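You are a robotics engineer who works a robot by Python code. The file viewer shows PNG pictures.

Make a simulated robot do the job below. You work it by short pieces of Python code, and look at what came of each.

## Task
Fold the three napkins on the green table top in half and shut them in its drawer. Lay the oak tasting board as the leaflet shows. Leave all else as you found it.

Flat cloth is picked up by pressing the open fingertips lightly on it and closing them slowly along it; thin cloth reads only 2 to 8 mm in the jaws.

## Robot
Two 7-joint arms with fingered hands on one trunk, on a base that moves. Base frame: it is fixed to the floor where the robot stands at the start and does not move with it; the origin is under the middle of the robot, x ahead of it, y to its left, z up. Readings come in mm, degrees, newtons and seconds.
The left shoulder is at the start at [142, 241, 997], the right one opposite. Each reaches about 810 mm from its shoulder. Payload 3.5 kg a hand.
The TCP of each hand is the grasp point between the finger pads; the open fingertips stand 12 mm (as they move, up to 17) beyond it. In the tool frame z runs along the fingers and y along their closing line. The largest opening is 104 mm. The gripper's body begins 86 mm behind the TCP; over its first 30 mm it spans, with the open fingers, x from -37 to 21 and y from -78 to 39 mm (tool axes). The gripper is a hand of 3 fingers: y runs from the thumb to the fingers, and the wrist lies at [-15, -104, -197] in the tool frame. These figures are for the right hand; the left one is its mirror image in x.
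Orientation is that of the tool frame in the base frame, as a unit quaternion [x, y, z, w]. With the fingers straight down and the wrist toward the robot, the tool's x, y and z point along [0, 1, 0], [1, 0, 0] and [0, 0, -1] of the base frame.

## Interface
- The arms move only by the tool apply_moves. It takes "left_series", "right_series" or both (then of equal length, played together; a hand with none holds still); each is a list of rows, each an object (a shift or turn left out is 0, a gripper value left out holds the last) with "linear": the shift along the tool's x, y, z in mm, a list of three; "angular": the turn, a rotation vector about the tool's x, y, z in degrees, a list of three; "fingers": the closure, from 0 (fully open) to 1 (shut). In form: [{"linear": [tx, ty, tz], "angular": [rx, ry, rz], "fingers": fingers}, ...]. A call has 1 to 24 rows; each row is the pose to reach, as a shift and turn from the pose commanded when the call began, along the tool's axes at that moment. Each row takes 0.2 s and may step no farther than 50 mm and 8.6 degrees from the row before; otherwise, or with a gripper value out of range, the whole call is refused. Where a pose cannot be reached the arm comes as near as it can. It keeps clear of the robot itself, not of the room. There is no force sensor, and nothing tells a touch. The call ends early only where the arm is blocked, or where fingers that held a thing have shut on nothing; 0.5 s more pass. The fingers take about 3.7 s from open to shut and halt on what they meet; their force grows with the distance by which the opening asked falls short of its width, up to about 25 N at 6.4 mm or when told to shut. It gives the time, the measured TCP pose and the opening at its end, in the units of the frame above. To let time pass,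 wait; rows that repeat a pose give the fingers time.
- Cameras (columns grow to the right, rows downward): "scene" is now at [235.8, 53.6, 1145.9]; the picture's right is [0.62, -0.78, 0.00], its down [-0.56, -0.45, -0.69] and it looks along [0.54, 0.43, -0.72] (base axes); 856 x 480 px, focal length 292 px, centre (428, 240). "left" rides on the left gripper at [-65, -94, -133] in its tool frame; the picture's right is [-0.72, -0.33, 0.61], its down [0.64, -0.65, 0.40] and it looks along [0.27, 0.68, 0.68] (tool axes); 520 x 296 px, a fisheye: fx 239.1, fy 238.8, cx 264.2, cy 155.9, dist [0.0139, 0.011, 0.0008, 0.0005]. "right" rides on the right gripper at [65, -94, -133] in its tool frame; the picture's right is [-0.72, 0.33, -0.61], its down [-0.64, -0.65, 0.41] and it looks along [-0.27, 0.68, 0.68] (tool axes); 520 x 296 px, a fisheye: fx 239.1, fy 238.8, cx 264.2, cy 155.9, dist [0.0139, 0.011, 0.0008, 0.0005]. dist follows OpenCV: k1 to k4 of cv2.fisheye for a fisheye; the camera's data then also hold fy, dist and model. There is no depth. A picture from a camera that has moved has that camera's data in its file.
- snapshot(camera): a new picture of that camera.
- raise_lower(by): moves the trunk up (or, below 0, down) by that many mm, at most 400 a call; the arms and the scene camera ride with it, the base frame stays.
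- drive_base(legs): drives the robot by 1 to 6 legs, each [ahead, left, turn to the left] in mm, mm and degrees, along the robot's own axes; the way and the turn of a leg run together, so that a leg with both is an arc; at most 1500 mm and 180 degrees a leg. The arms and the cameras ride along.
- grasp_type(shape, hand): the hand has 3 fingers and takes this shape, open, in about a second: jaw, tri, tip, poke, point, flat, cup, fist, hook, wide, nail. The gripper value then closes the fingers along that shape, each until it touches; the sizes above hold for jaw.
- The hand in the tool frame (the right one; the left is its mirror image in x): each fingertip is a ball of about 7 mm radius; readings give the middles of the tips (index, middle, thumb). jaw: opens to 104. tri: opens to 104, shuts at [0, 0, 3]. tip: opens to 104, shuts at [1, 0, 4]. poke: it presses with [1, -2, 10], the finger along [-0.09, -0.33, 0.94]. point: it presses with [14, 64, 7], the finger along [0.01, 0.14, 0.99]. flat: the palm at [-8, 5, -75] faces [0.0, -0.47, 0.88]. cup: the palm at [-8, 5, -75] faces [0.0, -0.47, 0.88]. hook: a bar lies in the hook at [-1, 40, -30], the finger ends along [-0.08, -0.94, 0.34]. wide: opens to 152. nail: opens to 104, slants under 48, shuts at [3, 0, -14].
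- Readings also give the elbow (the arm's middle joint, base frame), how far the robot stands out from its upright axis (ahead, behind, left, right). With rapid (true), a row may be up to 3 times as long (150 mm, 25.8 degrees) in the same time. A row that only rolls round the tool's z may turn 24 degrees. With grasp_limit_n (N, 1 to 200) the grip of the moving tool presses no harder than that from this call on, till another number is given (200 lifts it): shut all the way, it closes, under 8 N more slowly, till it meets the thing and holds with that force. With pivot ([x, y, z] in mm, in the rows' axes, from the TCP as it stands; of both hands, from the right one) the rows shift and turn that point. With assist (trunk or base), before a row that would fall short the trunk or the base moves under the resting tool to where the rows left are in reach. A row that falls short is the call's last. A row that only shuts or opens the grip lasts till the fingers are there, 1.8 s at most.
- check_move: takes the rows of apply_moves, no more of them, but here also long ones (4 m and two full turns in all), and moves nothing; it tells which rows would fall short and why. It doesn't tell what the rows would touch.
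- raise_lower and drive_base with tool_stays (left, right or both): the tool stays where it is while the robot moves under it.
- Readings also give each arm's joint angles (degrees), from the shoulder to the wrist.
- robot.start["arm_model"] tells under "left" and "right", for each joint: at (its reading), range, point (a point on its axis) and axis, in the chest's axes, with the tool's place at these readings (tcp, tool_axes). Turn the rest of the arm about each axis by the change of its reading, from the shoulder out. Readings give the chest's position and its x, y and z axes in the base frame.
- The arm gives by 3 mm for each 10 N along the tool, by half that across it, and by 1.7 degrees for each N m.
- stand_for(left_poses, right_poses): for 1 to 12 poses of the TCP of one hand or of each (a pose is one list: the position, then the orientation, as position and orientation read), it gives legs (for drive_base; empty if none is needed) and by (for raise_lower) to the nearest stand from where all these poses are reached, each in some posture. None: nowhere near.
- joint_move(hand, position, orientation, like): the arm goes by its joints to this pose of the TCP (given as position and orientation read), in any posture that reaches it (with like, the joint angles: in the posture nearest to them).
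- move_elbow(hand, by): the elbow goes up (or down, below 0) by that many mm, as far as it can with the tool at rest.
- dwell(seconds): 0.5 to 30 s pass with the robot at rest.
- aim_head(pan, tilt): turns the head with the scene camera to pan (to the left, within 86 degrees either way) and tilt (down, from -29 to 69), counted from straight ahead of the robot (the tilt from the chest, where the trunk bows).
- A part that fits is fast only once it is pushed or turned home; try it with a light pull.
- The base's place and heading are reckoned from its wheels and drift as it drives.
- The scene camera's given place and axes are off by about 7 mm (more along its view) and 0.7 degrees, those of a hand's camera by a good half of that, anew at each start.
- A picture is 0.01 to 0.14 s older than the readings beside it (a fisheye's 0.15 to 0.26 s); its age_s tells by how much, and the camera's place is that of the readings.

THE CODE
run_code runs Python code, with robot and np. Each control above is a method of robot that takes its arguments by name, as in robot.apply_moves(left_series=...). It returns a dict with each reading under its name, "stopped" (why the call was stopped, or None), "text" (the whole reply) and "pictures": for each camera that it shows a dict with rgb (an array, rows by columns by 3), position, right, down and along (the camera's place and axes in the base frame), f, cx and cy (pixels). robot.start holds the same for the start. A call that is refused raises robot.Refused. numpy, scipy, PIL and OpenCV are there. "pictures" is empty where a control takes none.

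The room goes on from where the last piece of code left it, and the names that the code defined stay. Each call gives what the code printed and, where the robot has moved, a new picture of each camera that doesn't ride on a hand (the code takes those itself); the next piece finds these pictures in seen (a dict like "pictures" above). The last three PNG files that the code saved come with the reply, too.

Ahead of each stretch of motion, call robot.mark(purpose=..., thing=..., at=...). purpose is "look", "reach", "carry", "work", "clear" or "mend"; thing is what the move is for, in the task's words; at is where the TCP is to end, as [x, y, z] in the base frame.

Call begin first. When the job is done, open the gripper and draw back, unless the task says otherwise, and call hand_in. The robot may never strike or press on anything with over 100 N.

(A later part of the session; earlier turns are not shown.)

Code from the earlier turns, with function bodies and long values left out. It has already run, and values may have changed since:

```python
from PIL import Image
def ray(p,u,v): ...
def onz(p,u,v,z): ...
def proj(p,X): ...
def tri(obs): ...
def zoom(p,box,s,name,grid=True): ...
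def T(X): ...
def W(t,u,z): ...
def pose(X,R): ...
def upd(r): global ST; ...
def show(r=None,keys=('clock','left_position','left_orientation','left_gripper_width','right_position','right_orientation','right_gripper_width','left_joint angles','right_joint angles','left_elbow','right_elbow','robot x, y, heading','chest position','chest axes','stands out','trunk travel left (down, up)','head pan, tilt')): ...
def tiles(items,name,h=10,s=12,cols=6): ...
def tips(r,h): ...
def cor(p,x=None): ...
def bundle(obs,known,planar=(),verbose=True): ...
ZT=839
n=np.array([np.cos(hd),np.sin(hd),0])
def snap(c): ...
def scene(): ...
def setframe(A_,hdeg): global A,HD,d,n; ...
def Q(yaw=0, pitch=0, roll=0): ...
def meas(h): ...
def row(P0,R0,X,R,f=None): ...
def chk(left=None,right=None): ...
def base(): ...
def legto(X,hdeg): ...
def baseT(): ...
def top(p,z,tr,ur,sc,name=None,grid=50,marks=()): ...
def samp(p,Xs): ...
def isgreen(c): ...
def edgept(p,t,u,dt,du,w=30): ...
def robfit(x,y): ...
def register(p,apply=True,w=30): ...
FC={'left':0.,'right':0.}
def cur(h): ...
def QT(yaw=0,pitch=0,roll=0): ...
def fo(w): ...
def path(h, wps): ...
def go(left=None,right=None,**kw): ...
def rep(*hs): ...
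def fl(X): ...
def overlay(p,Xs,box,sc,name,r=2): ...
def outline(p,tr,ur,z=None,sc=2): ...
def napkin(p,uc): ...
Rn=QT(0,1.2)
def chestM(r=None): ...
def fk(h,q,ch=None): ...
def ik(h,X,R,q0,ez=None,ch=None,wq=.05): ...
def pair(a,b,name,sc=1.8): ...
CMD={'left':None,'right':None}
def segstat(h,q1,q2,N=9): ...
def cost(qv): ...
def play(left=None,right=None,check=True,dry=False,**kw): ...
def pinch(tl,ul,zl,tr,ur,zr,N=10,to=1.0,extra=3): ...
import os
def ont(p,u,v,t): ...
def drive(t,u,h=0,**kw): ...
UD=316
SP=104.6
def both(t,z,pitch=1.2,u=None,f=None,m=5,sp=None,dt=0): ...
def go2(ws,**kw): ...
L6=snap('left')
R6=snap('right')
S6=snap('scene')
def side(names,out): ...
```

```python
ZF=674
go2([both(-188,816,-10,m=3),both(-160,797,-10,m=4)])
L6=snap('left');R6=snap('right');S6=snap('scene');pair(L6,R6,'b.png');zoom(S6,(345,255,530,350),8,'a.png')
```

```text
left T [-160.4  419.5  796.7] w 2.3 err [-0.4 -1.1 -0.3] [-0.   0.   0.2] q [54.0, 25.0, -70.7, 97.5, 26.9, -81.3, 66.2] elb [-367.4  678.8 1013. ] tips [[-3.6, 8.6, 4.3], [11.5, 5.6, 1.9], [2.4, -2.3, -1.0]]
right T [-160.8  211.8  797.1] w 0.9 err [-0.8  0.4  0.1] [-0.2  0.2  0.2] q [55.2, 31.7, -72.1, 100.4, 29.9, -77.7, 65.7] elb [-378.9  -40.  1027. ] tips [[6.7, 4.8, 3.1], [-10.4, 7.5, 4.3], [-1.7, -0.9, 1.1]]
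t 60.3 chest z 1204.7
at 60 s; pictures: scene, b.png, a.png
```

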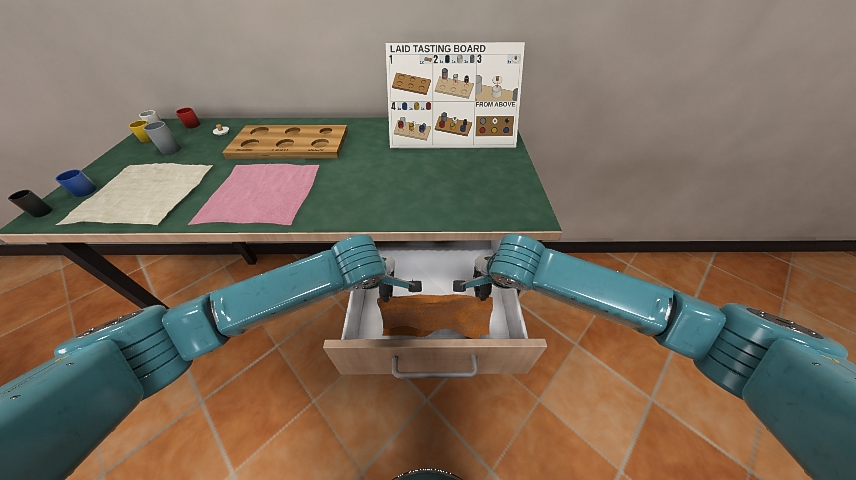

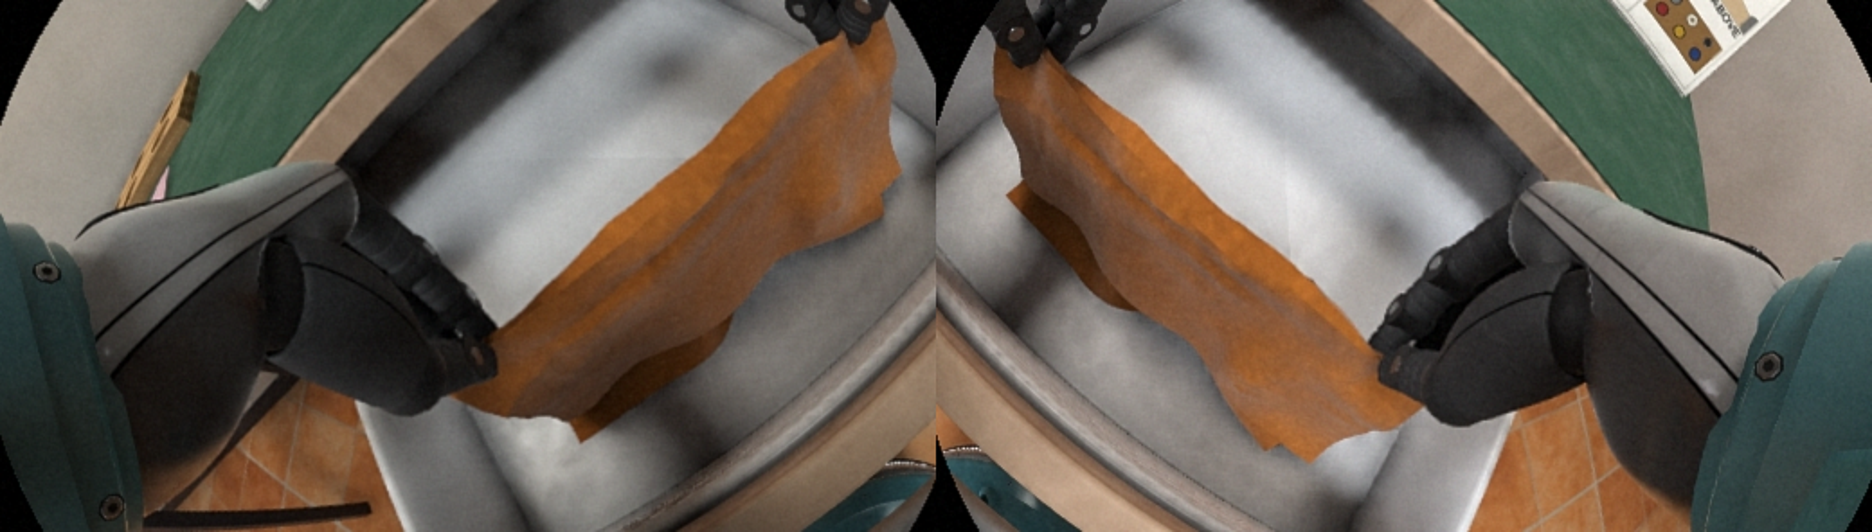

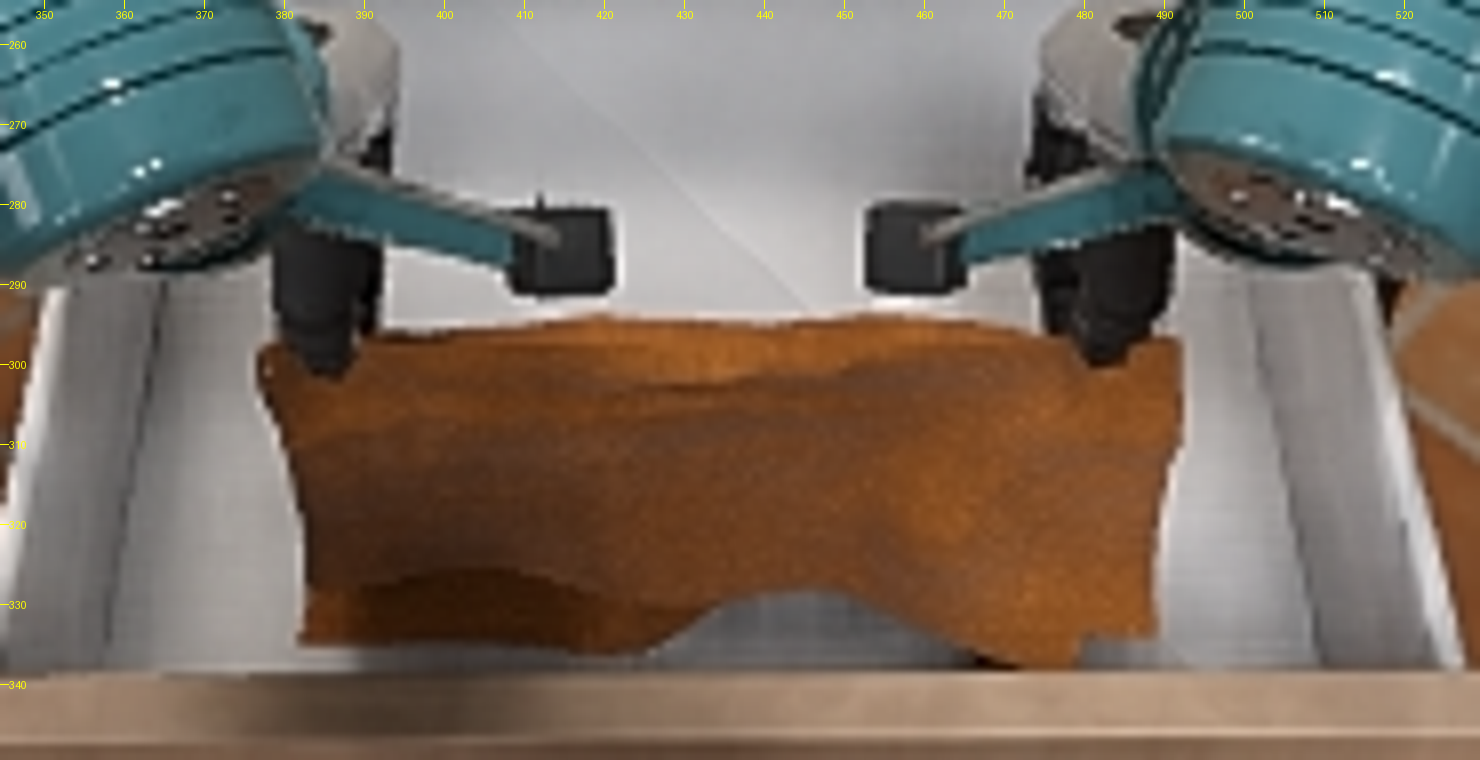

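```python
go2([both(-170,785,-12,m=3),both(-150,762,-15,m=3),both(-105,718,-20,m=5),both(-72,699,-22,m=5)])
L6=snap('left');R6=snap('right');S6=snap('scene');pair(L6,R6,'b.png');zoom(S6,(345,255,530,350),8,'a.png')
```

```text
left T [-72.5 419.3 698.7] w 2.3 err [-0.5 -1.3 -0.3] [-0.1 -0.1  0.1] q [62.6, -3.0, -67.0, 24.8, 44.8, -55.0, 32.1] elb [-329.5  533.3 1040. ] tips [[-3.6, 8.6, 4.3], [12.3, 7.5, 3.2], [3.1, -1.6, -0.2]]
right T [-72.4 212.  699.3] w 0.7 err [-0.4  0.6  0.3] [0.2 0.2 0.3] q [61.9, 3.8, -68.5, 31.9, 47.5, -56.4, 31.3] elb [-332.1  101.6 1035. ] tips [[6.5, 5.9, 2.3], [-10.4, 7.5, 4.3], [-1.5, 0.4, -0.1]]
t 64.2 chest z 1204.6
at 64 s; pictures: scene, b.png, a.png
```

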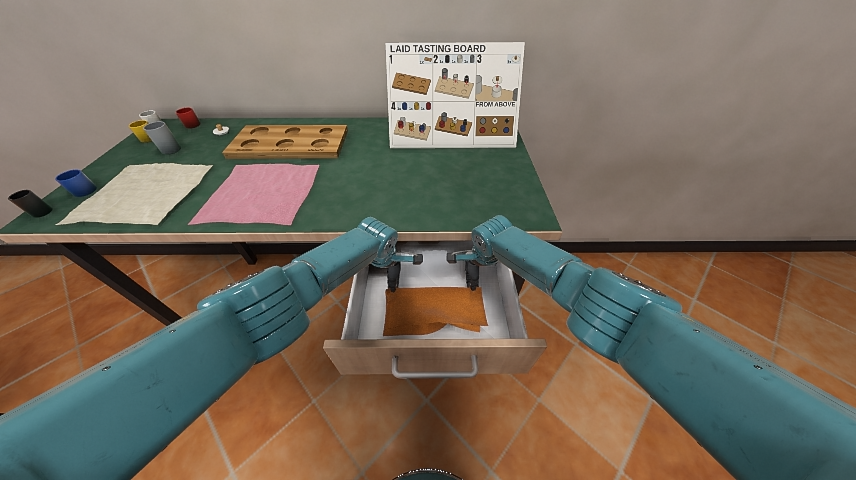

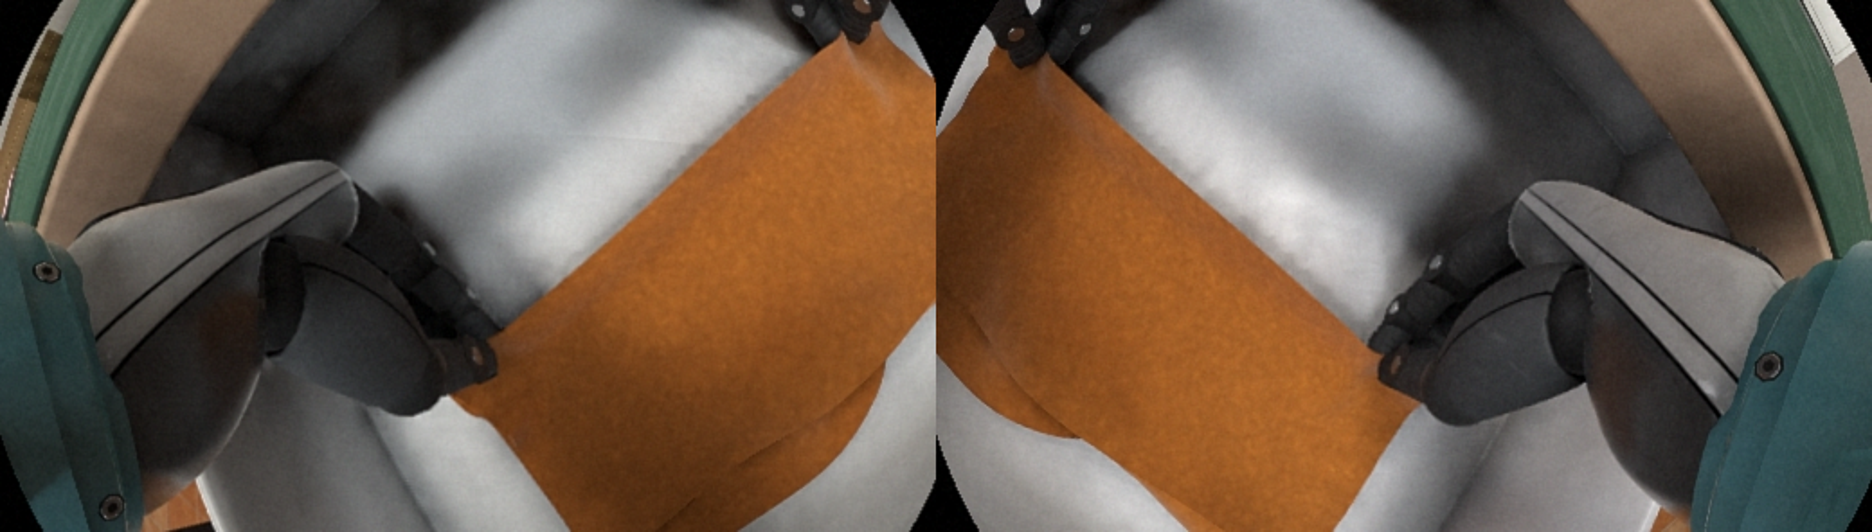

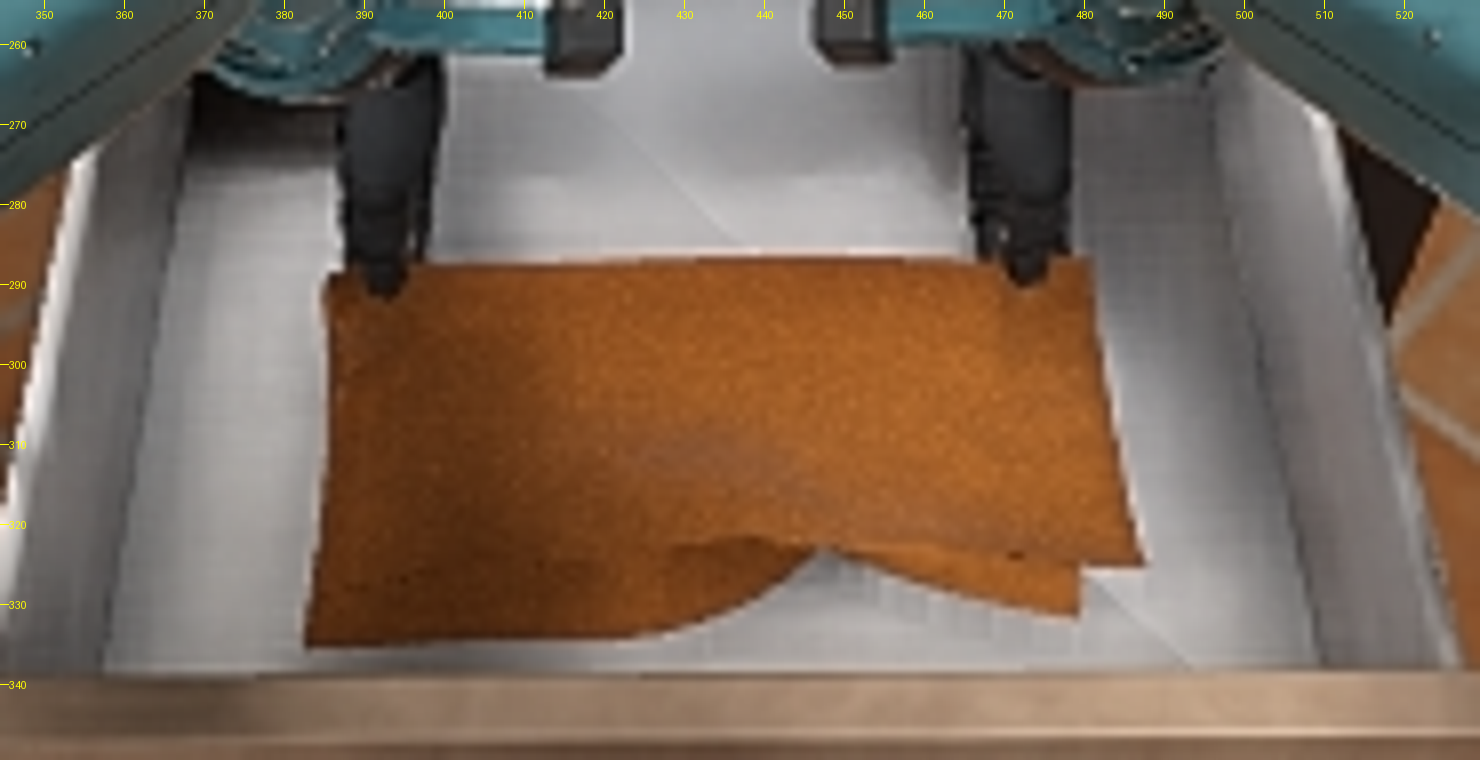

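```python
robot.mark(purpose="clear",thing="the orange napkin",at=fl(W(-90,316,745)))
def release2(t,z,pitch,w=24,z2=45,dt2=-15):
    a,b=both(t,z+1,pitch);f=fo(w)
    try: play(left=[(a[0],a[1],f)]*4,right=[(b[0],b[1],f)]*4,check=False)
    except Exception as e: print('EXC',e)
    FC['left']=FC['right']=f
release2(-72,699,-22)
go2([both(-74,720,-20,m=3),both(-95,750,-15,m=3)])
L6=snap('left');R6=snap('right');S6=snap('scene');pair(L6,R6,'b.png');top(S6,ZF+4,(-230,0),(130,500),4,'a.png')
```

```text
left T [-71.4 420.3 699.8] w 25.4 err [ 0.6 -0.3 -0.2] [-0.2  0.   0.1] q [62.7, -3.0, -67.0, 24.6, 44.8, -55.1, 32.0] elb [-328.6  532.9 1041. ] tips [[-5.4, 18.7, 4.3], [10.8, 18.8, 4.1], [-0.1, -20.0, 2.6]]
right T [-72.2 211.  700.2] w 26.6 err [-0.2 -0.4  0.2] [ 0.2 -0.1  0.2] q [61.9, 4.1, -68.5, 32.4, 47.4, -56.7, 31.4] elb [-331.9   99.3 1035. ] tips [[6.7, 19.7, 4.5], [-10.8, 18.6, 4.1], [-0.5, -21.6, 3.5]]
t 65.8 chest z 1204.6
left T [-94.2 420.3 749.3] w 25.4 err [ 0.8 -0.3 -0.7] [-0.  -0.1  0. ] q [61.1, 15.4, -75.3, 66.7, 38.1, -66.3, 55.6] elb [-336.3  629.3 1032. ] tips [[-5.4, 18.7, 4.3], [10.8, 18.8, 4.1], [-0.1, -20.0, 2.6]]
right T [-94.7 211.2 750.1] w 26.5 err [ 0.3 -0.2  0.1] [-0.  -0.2  0.3] q [59.4, 20.2, -72.2, 69.9, 38.2, -66.4, 51.7] elb [-349.1   16.3 1029. ] tips [[6.7, 19.7, 4.5], [-10.8, 18.6, 4.1], [-0.5, -21.6, 3.5]]
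t 68.0 chest z 1204.6
at 68 s; pictures: scene, b.png, a.png
```

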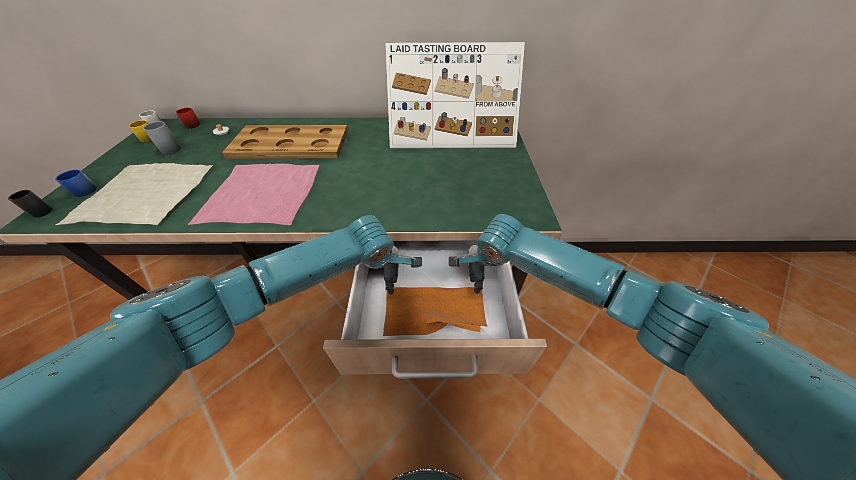

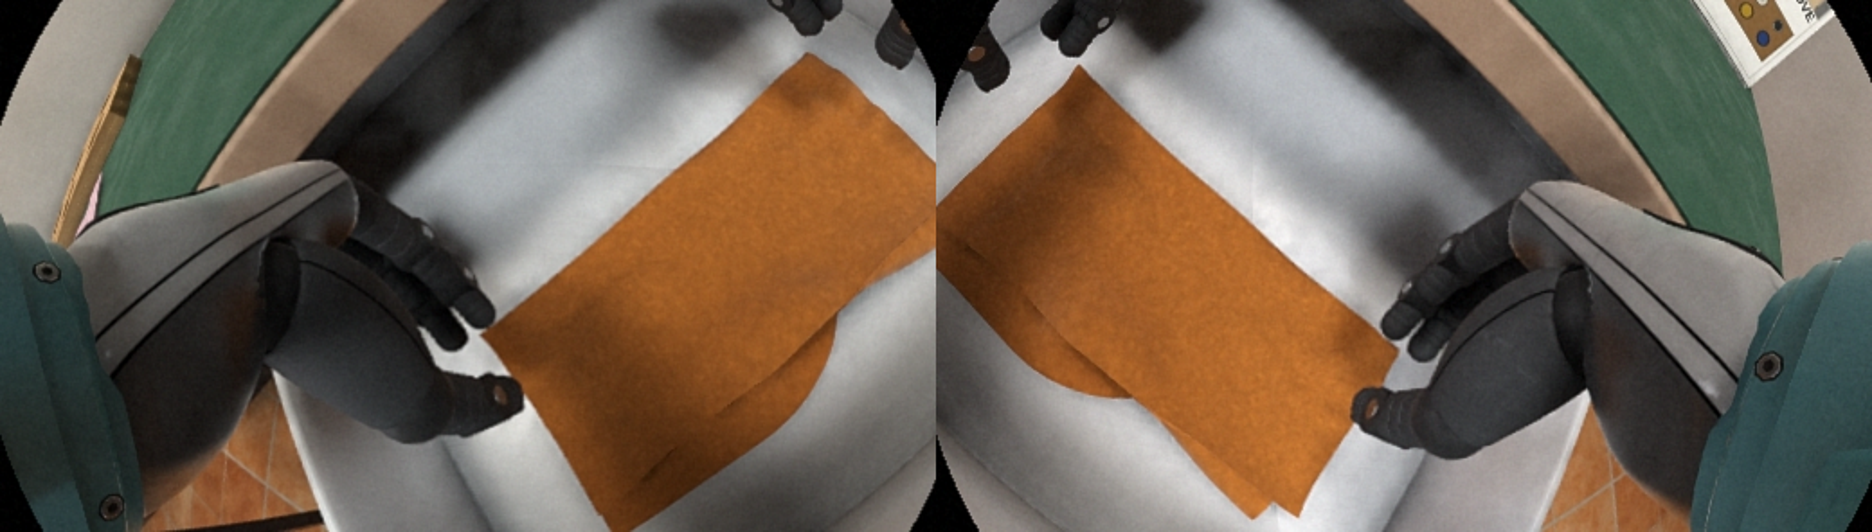

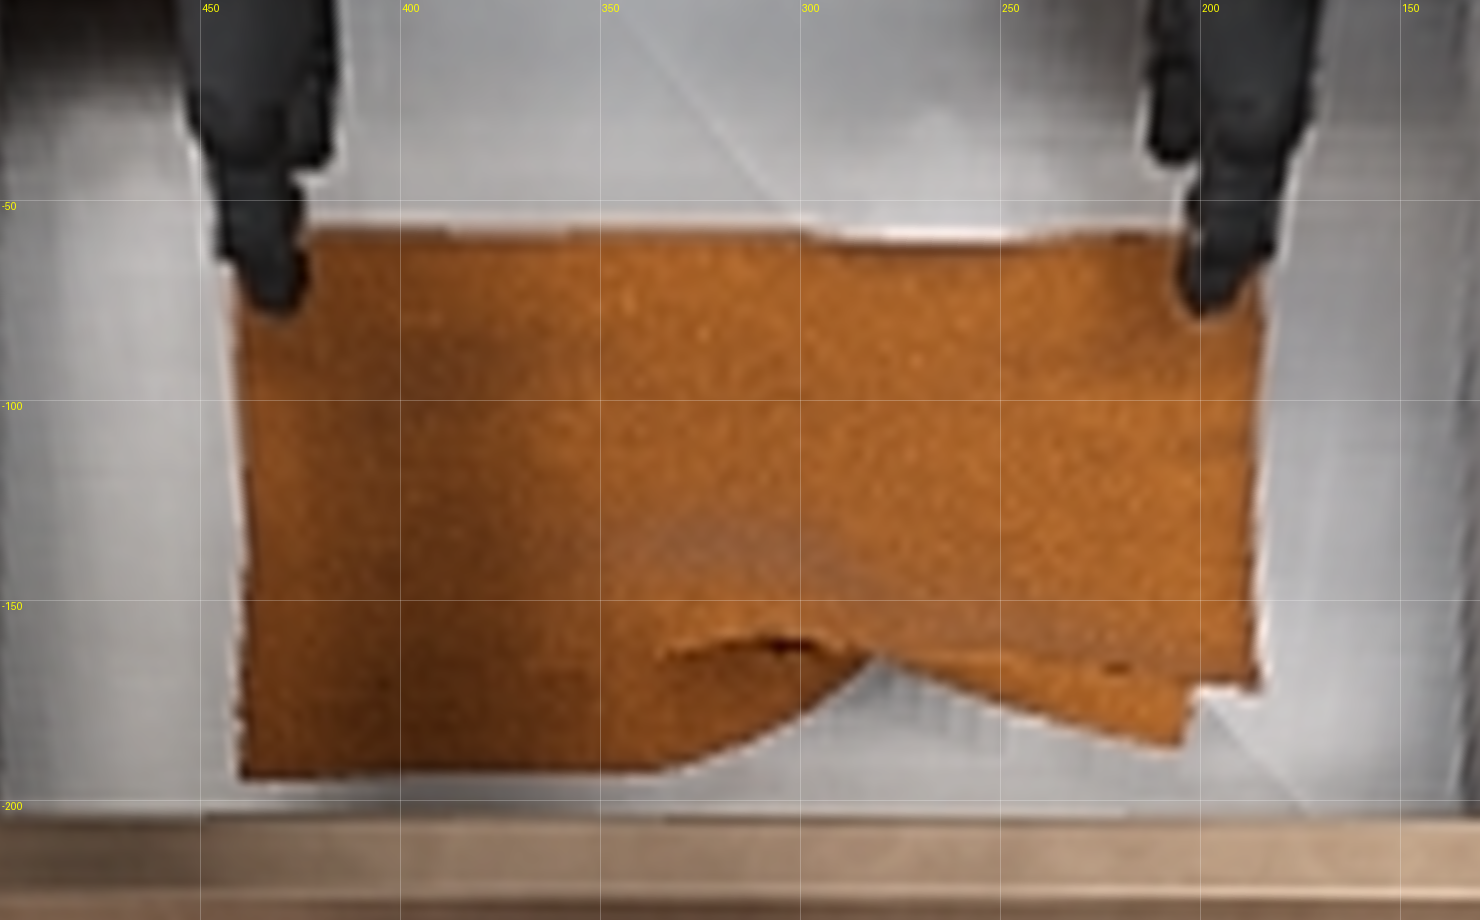

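```python
o={'fl':[(L6,267.5,185),(R6,79.5,36)],'fr':[(L6,448.5,29),(R6,257,194)],'br':[(R6,176.5,288),(S6,479.3,331.5)],'tr':[(R6,202,287.5),(S6,487.5,325)],'notch':[(L6,464,176),(R6,108,221),(S6,447.5,323)]}
for k,v in o.items():
    X,e=tri(v);print(k,T(X),e)
tiles([(k,p,u,v) for k,oo in o.items() for p,u,v in oo],'a.png',h=12,s=10)
```

```text
fl [-65.6 434.8 697.1] [array([0.4, 0.4]), array([ 0.4, -0.5])]
fr [-60.7 184.8 679.9] [array([0.2, 0.2]), array([ 0.1, -0.2])]
br [-187.4  204.7  679.7] [array([-0.8, -0.3]), array([ 0.3, -0.1])]
tr [-173.7  184.5  685.1] [array([0.2, 0.1]), array([-0.1,  0. ])]
notch [-169.5  287.7  685.2] [array([ 4.1, -3.1]), array([ 2.4, -0.7]), array([-2.2,  0.7])]
at 68 s; pictures: a.png
```

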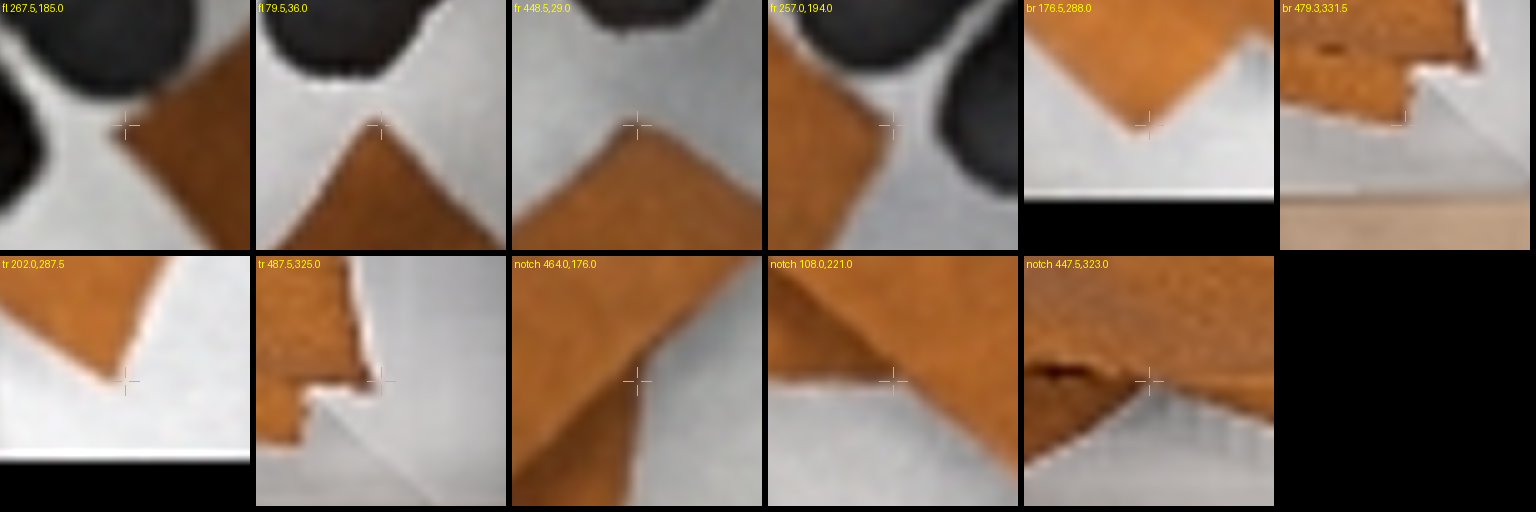

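```python
ZF=676.5
robot.mark(purpose="work",thing="the orange napkin: draw its top layer level with the hem",at=fl(W(-172,316,694)))
f8=fo(8)
go2([both(-135,725,-10,f=f8,m=4,sp=98,u=318),both(-148,696,-8,f=f8,m=4,sp=98,u=318)])
def guard(z0,zmin,step=1.5,thr=.7,hands=('left','right')):
    done={h:False for h in hands}
    while True:
        for h in hands:
            if meas(h)[0][2]-CMD[h][0][2]>thr or CMD[h][0][2]<=zmin: done[h]=True
        if all(done.values()): break
        play(check=False,**{h:[(CMD[h][0]-[0,0,0 if done[h] else step],CMD[h][1],None)] for h in hands})
guard(696,686,step=2)
L6=snap('left');R6=snap('right');pair(L6,R6,'b.png')
```

```text
left T [-147.9  415.9  695.3] w 6.7 err [ 0.1 -0.1 -0.7] [ 0.2 -0.1  0.1] q [51.8, 19.6, -80.5, 77.8, 21.0, -62.7, 70.9] elb [-372.2  650.7  996. ] tips [[-6.2, 11.5, 3.7], [11.0, 11.0, 3.9], [-0.1, -12.8, 3.5]]
right T [-148.   219.8  696.1] w 5.8 err [ 0.  -0.2  0.1] [ 0.2 -0.3  0. ] q [48.7, 23.9, -75.3, 80.6, 20.5, -62.0, 65.5] elb [-390.6   -1.7  991. ] tips [[6.7, 9.9, 4.1], [-10.8, 11.0, 4.2], [0.0, -11.2, 3.4]]
t 70.0 chest z 1204.8
left T [-147.1  414.8  693.8] w 6.8 err [ 0.9 -1.2 -0.2] [ 0.3 -0.2  0. ] q [51.8, 19.3, -80.5, 77.2, 21.0, -62.4, 70.9] elb [-371.9  648.5  995. ] tips [[-6.2, 11.5, 3.7], [11.0, 11.0, 3.9], [-0.1, -12.8, 3.5]]
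right T [-148.1  219.6  693.9] w 5.8 err [-0.1 -0.4 -0.1] [ 0.2 -0.3  0.1] q [48.5, 23.8, -75.4, 80.1, 20.4, -61.7, 65.5] elb [-390.3   -0.8  991. ] tips [[6.7, 9.9, 4.1], [-10.8, 11.0, 4.2], [-0.3, -12.0, 3.4]]
t 70.6 chest z 1204.8
left T [-147.1  416.   691.8] w 6.8 err [ 0.9  0.  -0.2] [ 0.2 -0.1  0.1] q [51.6, 19.3, -80.5, 76.9, 20.8, -62.0, 70.8] elb [-372.9  648.8  995. ] tips [[-6.2, 11.5, 3.7], [11.0, 11.0, 3.9], [-0.1, -12.8, 3.5]]
right T [-148.1  219.5  691.8] w 5.8 err [-0.1 -0.5 -0.2] [ 0.2 -0.3  0.1] q [48.4, 23.6, -75.4, 79.7, 20.2, -61.4, 65.5] elb [-391.2   -0.4  990. ] tips [[6.7, 9.9, 4.1], [-10.8, 11.0, 4.2], [-0.3, -12.0, 3.4]]
t 71.1 chest z 1204.8
left T [-146.5  415.8  691.2] w 7.4 err [ 1.5 -0.2  1.2] [ 0.  -0.2  0.1] q [51.5, 19.2, -80.5, 76.6, 20.7, -61.8, 70.8] elb [-371.9  648.5  995. ] tips [[-6.2, 9.7, 4.3], [11.1, 10.2, 3.2], [-0.1, -12.8, 3.5]]
right T [-147.7  220.4  690.8] w 6.3 err [0.3 0.4 0.8] [ 0.  -0.3  0.1] q [48.3, 23.3, -75.4, 79.3, 20.1, -61.2, 65.5] elb [-390.9    0.5  990. ] tips [[6.7, 9.9, 4.1], [-10.8, 11.0, 4.2], [-0.3, -12.0, 3.4]]
t 71.8 chest z 1204.9
at 72 s; pictures: scene, b.png
```

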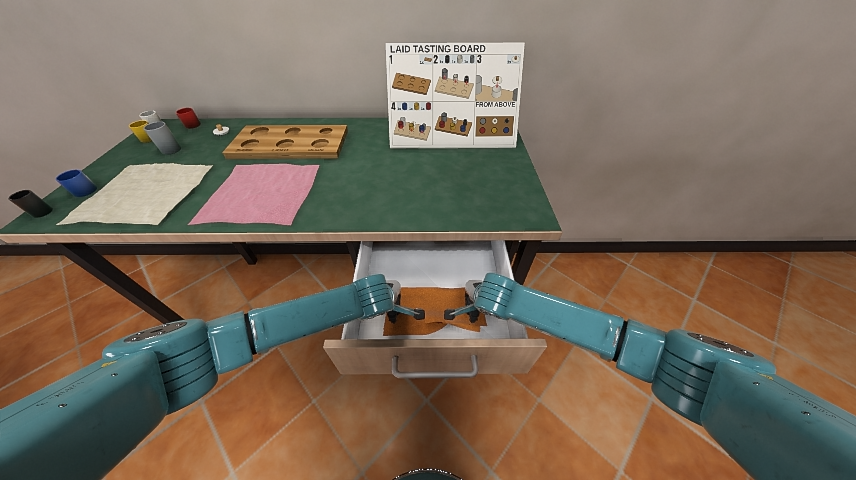

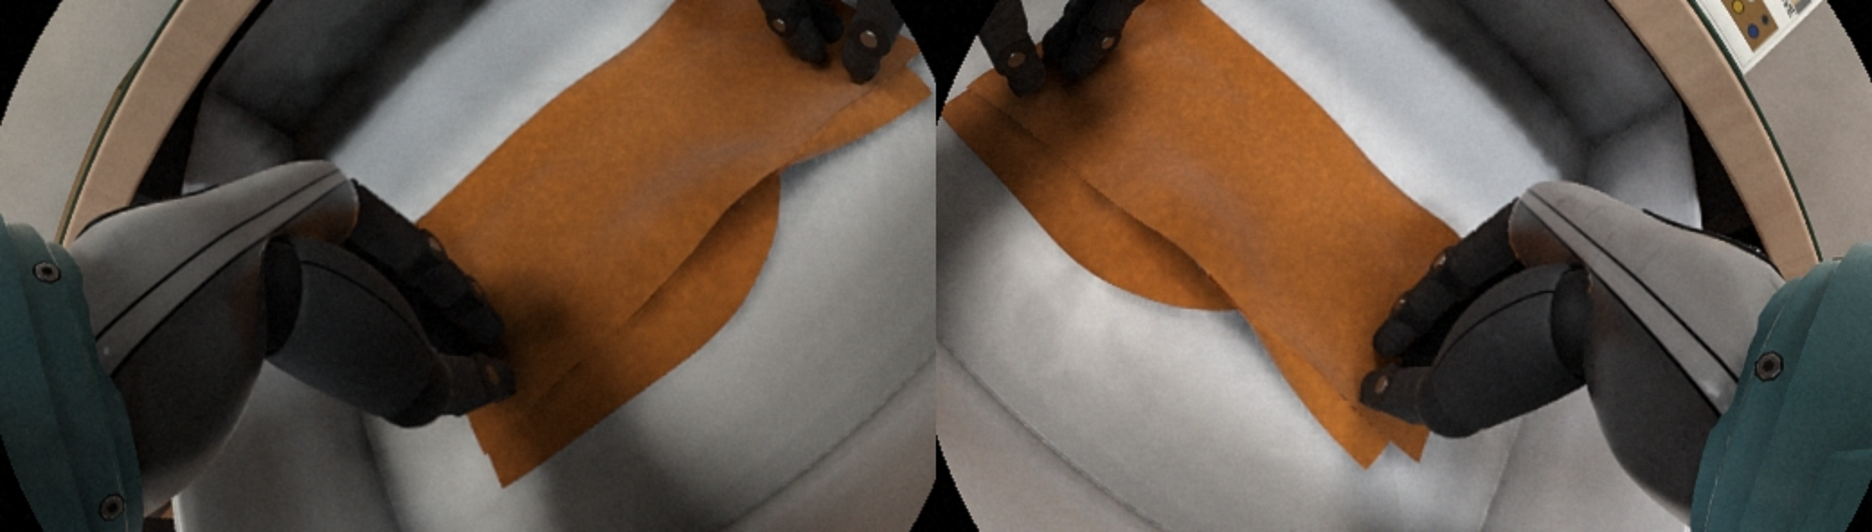

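```python
(Xl,Rl),(Xr,Rr)=CMD['left'],CMD['right']
go(left=[(Xl-n*20+[0,0,.4],Rl,None,6)],right=[(Xr-n*16+[0,0,.2],Rr,None,6)],check=False)
L6=snap('left');R6=snap('right');pair(L6,R6,'b.png')
```

```text
left T [-166.8  415.5  691. ] w 8.8 err [ 1.2 -0.5  0.6] [-0.1 -0.2  0.1] q [49.7, 21.1, -80.7, 81.9, 18.2, -64.4, 73.3] elb [-381.2  658.2  989. ] tips [[-5.9, 11.8, 3.8], [11.1, 11.0, 2.6], [-0.1, -12.8, 3.5]]
right T [-163.3  220.3  691. ] w 6.7 err [0.7 0.3 0.8] [-0.1 -0.2  0.1] q [47.7, 25.3, -77.0, 83.6, 18.7, -62.6, 68.5] elb [-396.2   -8.2  989. ] tips [[5.6, 10.7, 4.0], [-10.8, 11.0, 4.2], [-0.3, -12.0, 3.4]]
t 73.6 chest z 1204.4
at 74 s; pictures: scene, b.png
```

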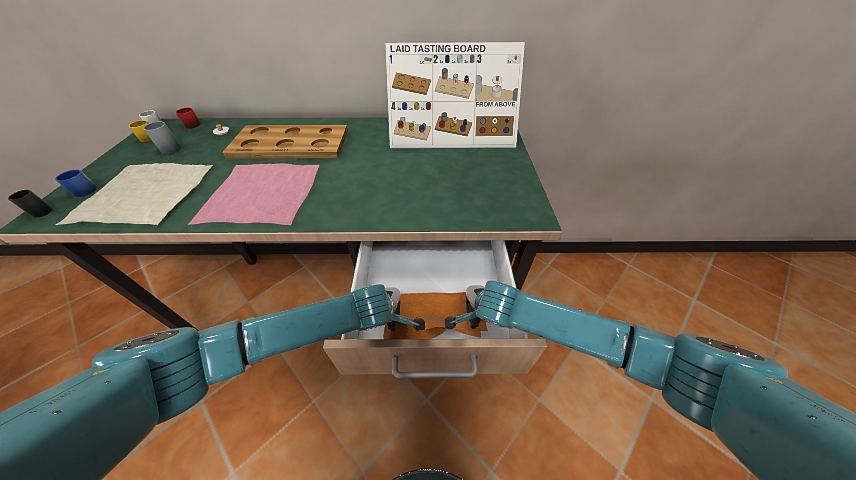

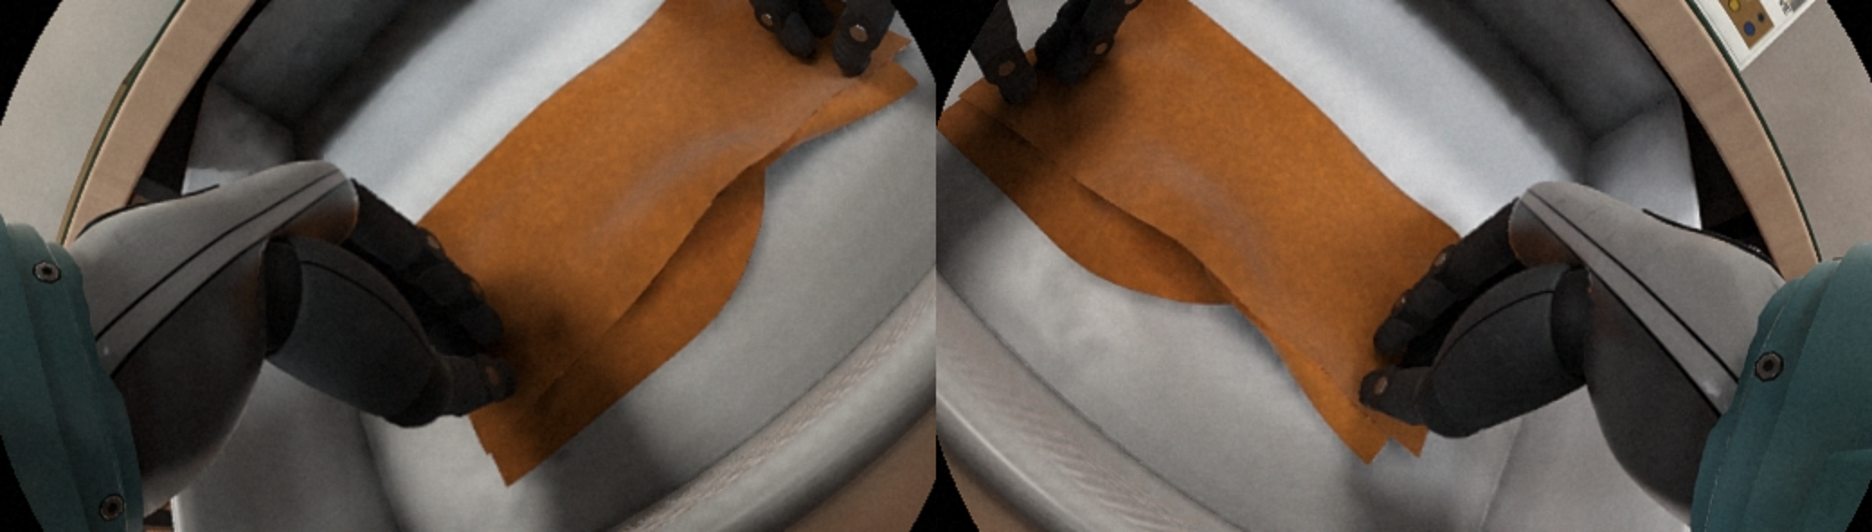

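```python
S7=snap('scene');napkin(S7,800);napkin(S7,1130)
robot.mark(purpose="clear",thing="the orange napkin",at=fl(W(-90,316,920)))
go2([both(-160,730,-8,m=3,sp=100,u=319,f=fo(15)),both(-130,850,-2,m=5,sp=SP,u=330,f=fo(45)),both(-70,915,1.2,m=5,sp=SP,u=338,f=fo(54))])
S7=snap('scene');top(S7,ZF+4,(-230,0),(130,500),4,'a.png')
```

```text
centre 160.3 795.3 area 69104.25
 u 675: t 21.5..288.0 mid 154.8 len 266.5
 u 695: t 22.0..288.0 mid 155.0 len 266.0
 u 745: t 29.5..290.0 mid 159.8 len 260.5
 u 795: t 28.5..296.0 mid 162.2 len 267.5
 u 845: t 34.0..294.5 mid 164.2 len 260.5
 u 895: t 30.0..289.5 mid 159.8 len 259.5
 u 915: t 25.0..289.5 mid 157.2 len 264.5
 t 40: u 672.0..931.0 mid 801.5
 t 100: u 667.5..929.5 mid 798.5
 t 160: u 660.5..926.0 mid 793.2
 t 220: u 662.0..921.0 mid 791.5
 t 280: u 663.5..924.0 mid 793.8
centre 164.0 1127.7 area 68893.75
 u 1008: t 25.0..289.5 mid 157.2 len 264.5
 u 1028: t 28.0..290.5 mid 159.2 len 262.5
 u 1078: t 31.0..292.5 mid 161.8 len 261.5
 u 1128: t 32.5..302.0 mid 167.2 len 269.5
 u 1178: t 36.5..302.0 mid 169.2 len 265.5
 u 1228: t 31.0..293.0 mid 162.0 len 262.0
 u 1248: t 27.5..292.0 mid 159.8 len 264.5
 t 44: u 1006.0..1259.0 mid 1132.5
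 t 104: u 1002.5..1262.5 mid 1132.5
 t 164: u 995.5..1255.0 mid 1125.2
 t 224: u 993.5..1256.5 mid 1125.0
 t 284: u 995.0..1256.5 mid 1125.8
left T [-69.1 442.6 914.9] w 52.7 err [ 0.9  0.  -0.1] [-0.  0.  0.] q [69.8, 27.7, -70.2, 96.0, 32.5, -80.2, 63.2] elb [-328.5  692.4 1082. ] tips [[-5.9, 33.9, 3.8], [10.6, 34.5, 3.6], [0.5, -34.7, 3.7]]
right T [-69.3 234.1 914.7] w 52.4 err [ 0.7  0.7 -0.3] [-0.  -0.1  0. ] q [68.2, 25.5, -67.8, 94.9, 30.9, -81.2, 61.2] elb [-332.4  -11.  1074. ] tips [[5.8, 34.4, 4.5], [-11.0, 34.0, 3.6], [0.3, -34.2, 3.0]]
t 76.7 chest z 1205.1
at 77 s; pictures: scene, a.png
```

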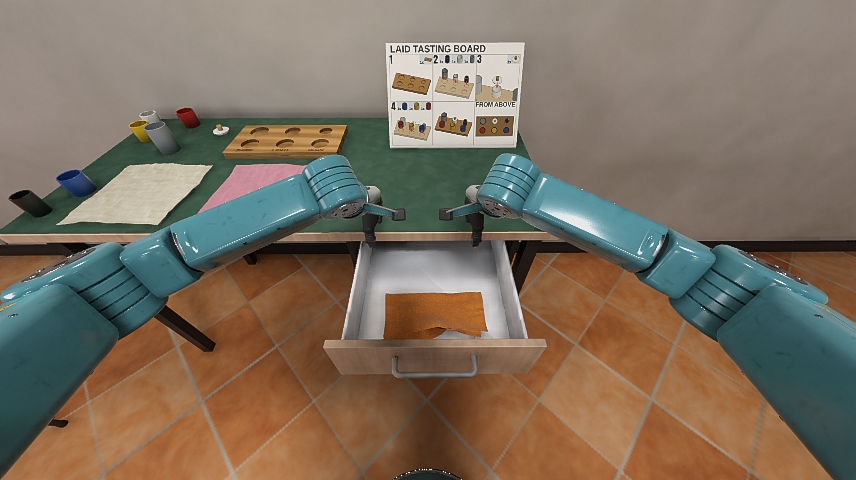

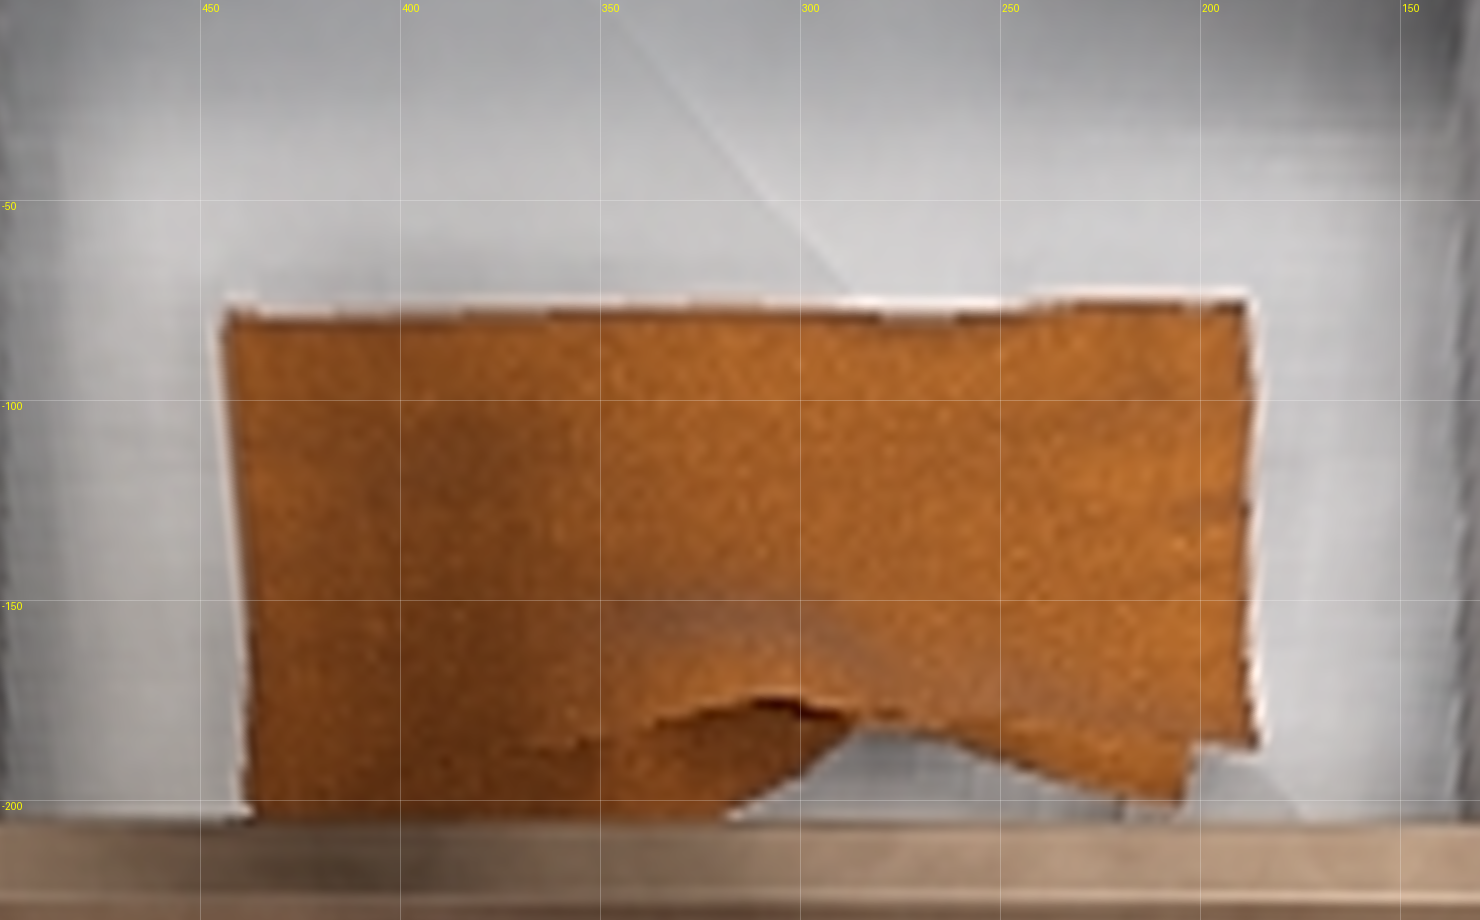

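```python
robot.mark(purpose="reach",thing="the pink napkin",at=fl(W(180,795,852)))
drive(-490,792)
S8=snap('scene');register(S8);rep()
L8=snap('left');R8=snap('right')
top(S8,ZT+1.5,(-20,340),(610,980),2.5,'a.png');pair(L8,R8,'b.png')
```

```text
leg [157.4 454.7   0.5] base [-487.4  793.1   -0.7]
reg: dt -0.8 dH -0.19 n 96/96 du -5.1 [-6.9 -3.8] 33 16
reg: dt -0.0 dH -0.00 n 96/96 du 0.0 [-1.9  1.3] 33 16
base [-489.3  796.4   -0.5]
left T [ 91.3 898.5 915.1] w 52.7  q [69.8, 27.7, -70.2, 96.0, 32.4, -80.3, 63.2] elb [-166.2 1149.6 1082. ] tips [[-5.9, 33.9, 3.8], [10.6, 34.5, 3.6], [0.5, -34.7, 3.7]]
right T [ 90.3 689.8 914.9] w 52.4  q [68.2, 25.6, -67.8, 94.9, 30.9, -81.2, 61.2] elb [-174.   446.3 1074. ] tips [[5.8, 34.4, 4.5], [-11.0, 34.0, 3.6], [0.3, -34.2, 3.0]]
t 79.7 chest z 1205.2
at 80 s; pictures: scene, a.png, b.png
```

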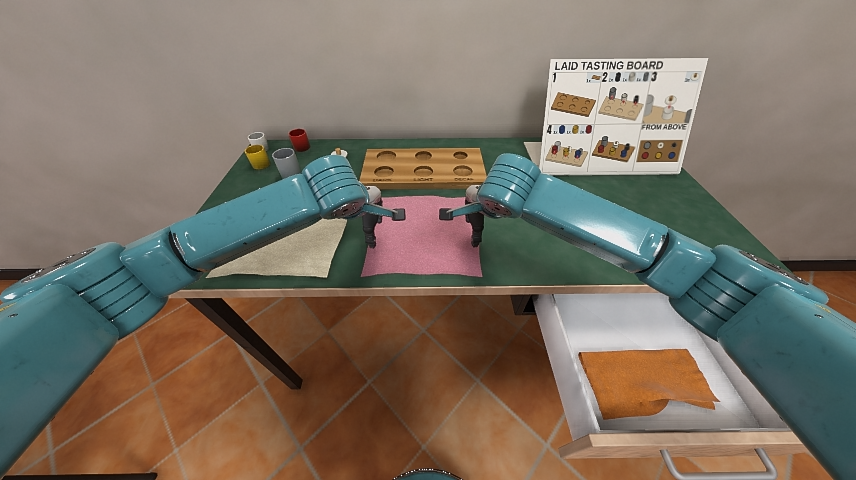

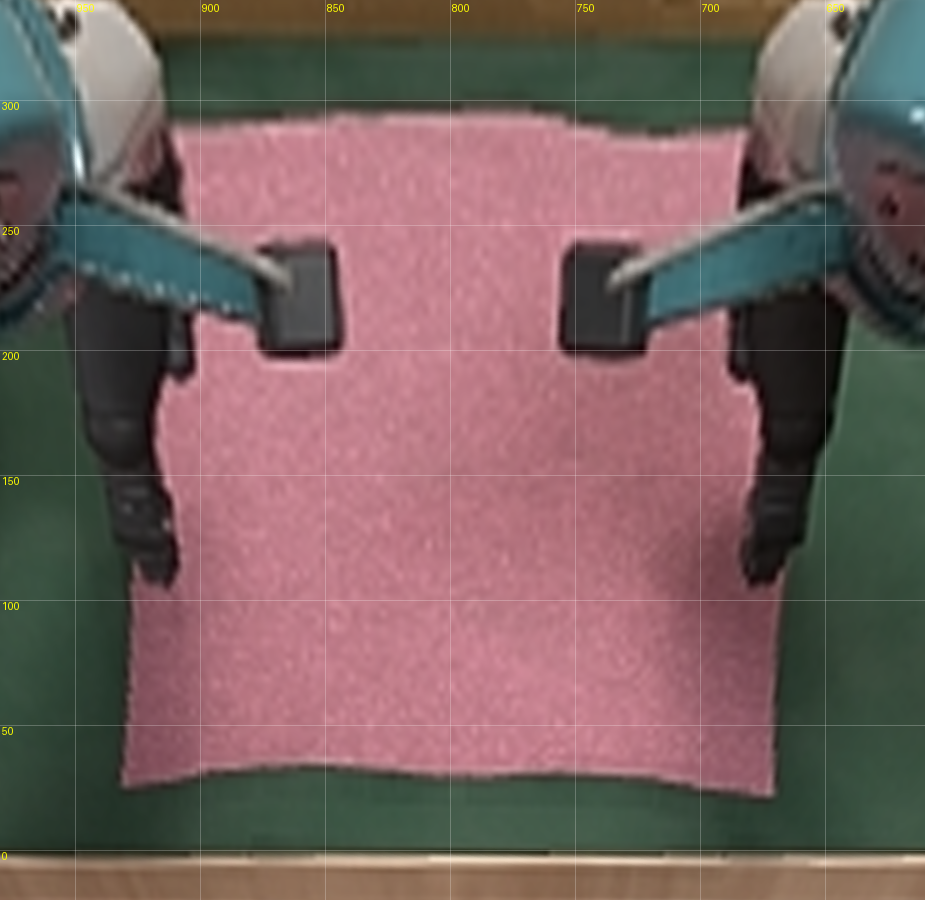

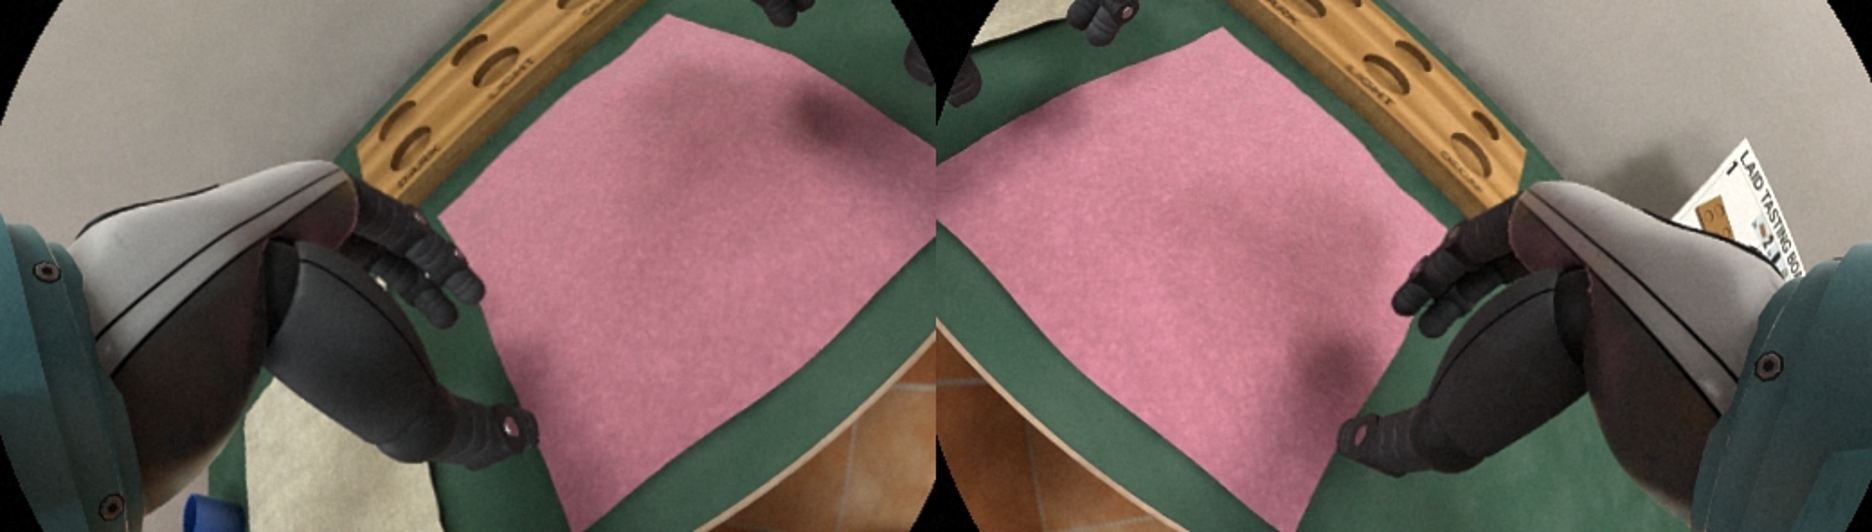

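```python
uc=793.5;tL,tR=180,175
go(left=[(W(tL,uc+105,866),Rn,None,6),(W(tL,uc+105,851.9),Rn,None,4)],right=[(W(tR,uc-105,866),Rn,None,6),(W(tR,uc-105,851.6),Rn,None,4)])
```

```text
left T [180.7 899.8 852.8] w 52.7 err [0.7 1.3 0.9] [ 0.1 -0.   0.3] q [70.1, 14.6, -69.9, 60.4, 32.6, -60.4, 50.4] elb [-149.2 1084.  1075. ] tips [[-5.9, 33.9, 3.8], [10.6, 34.5, 3.6], [0.5, -34.7, 3.7]]
right T [175.5 690.  852.7] w 53.3 err [0.5 1.5 1.1] [ 0.3 -0.1 -0.1] q [69.0, 13.2, -67.6, 60.3, 31.3, -61.2, 48.6] elb [-156.8  509.2 1070. ] tips [[5.8, 34.4, 4.5], [-11.0, 34.0, 3.6], [0.3, -34.2, 3.0]]
t 82.1 chest z 1205.2
at 82 s; pictures: scene
```

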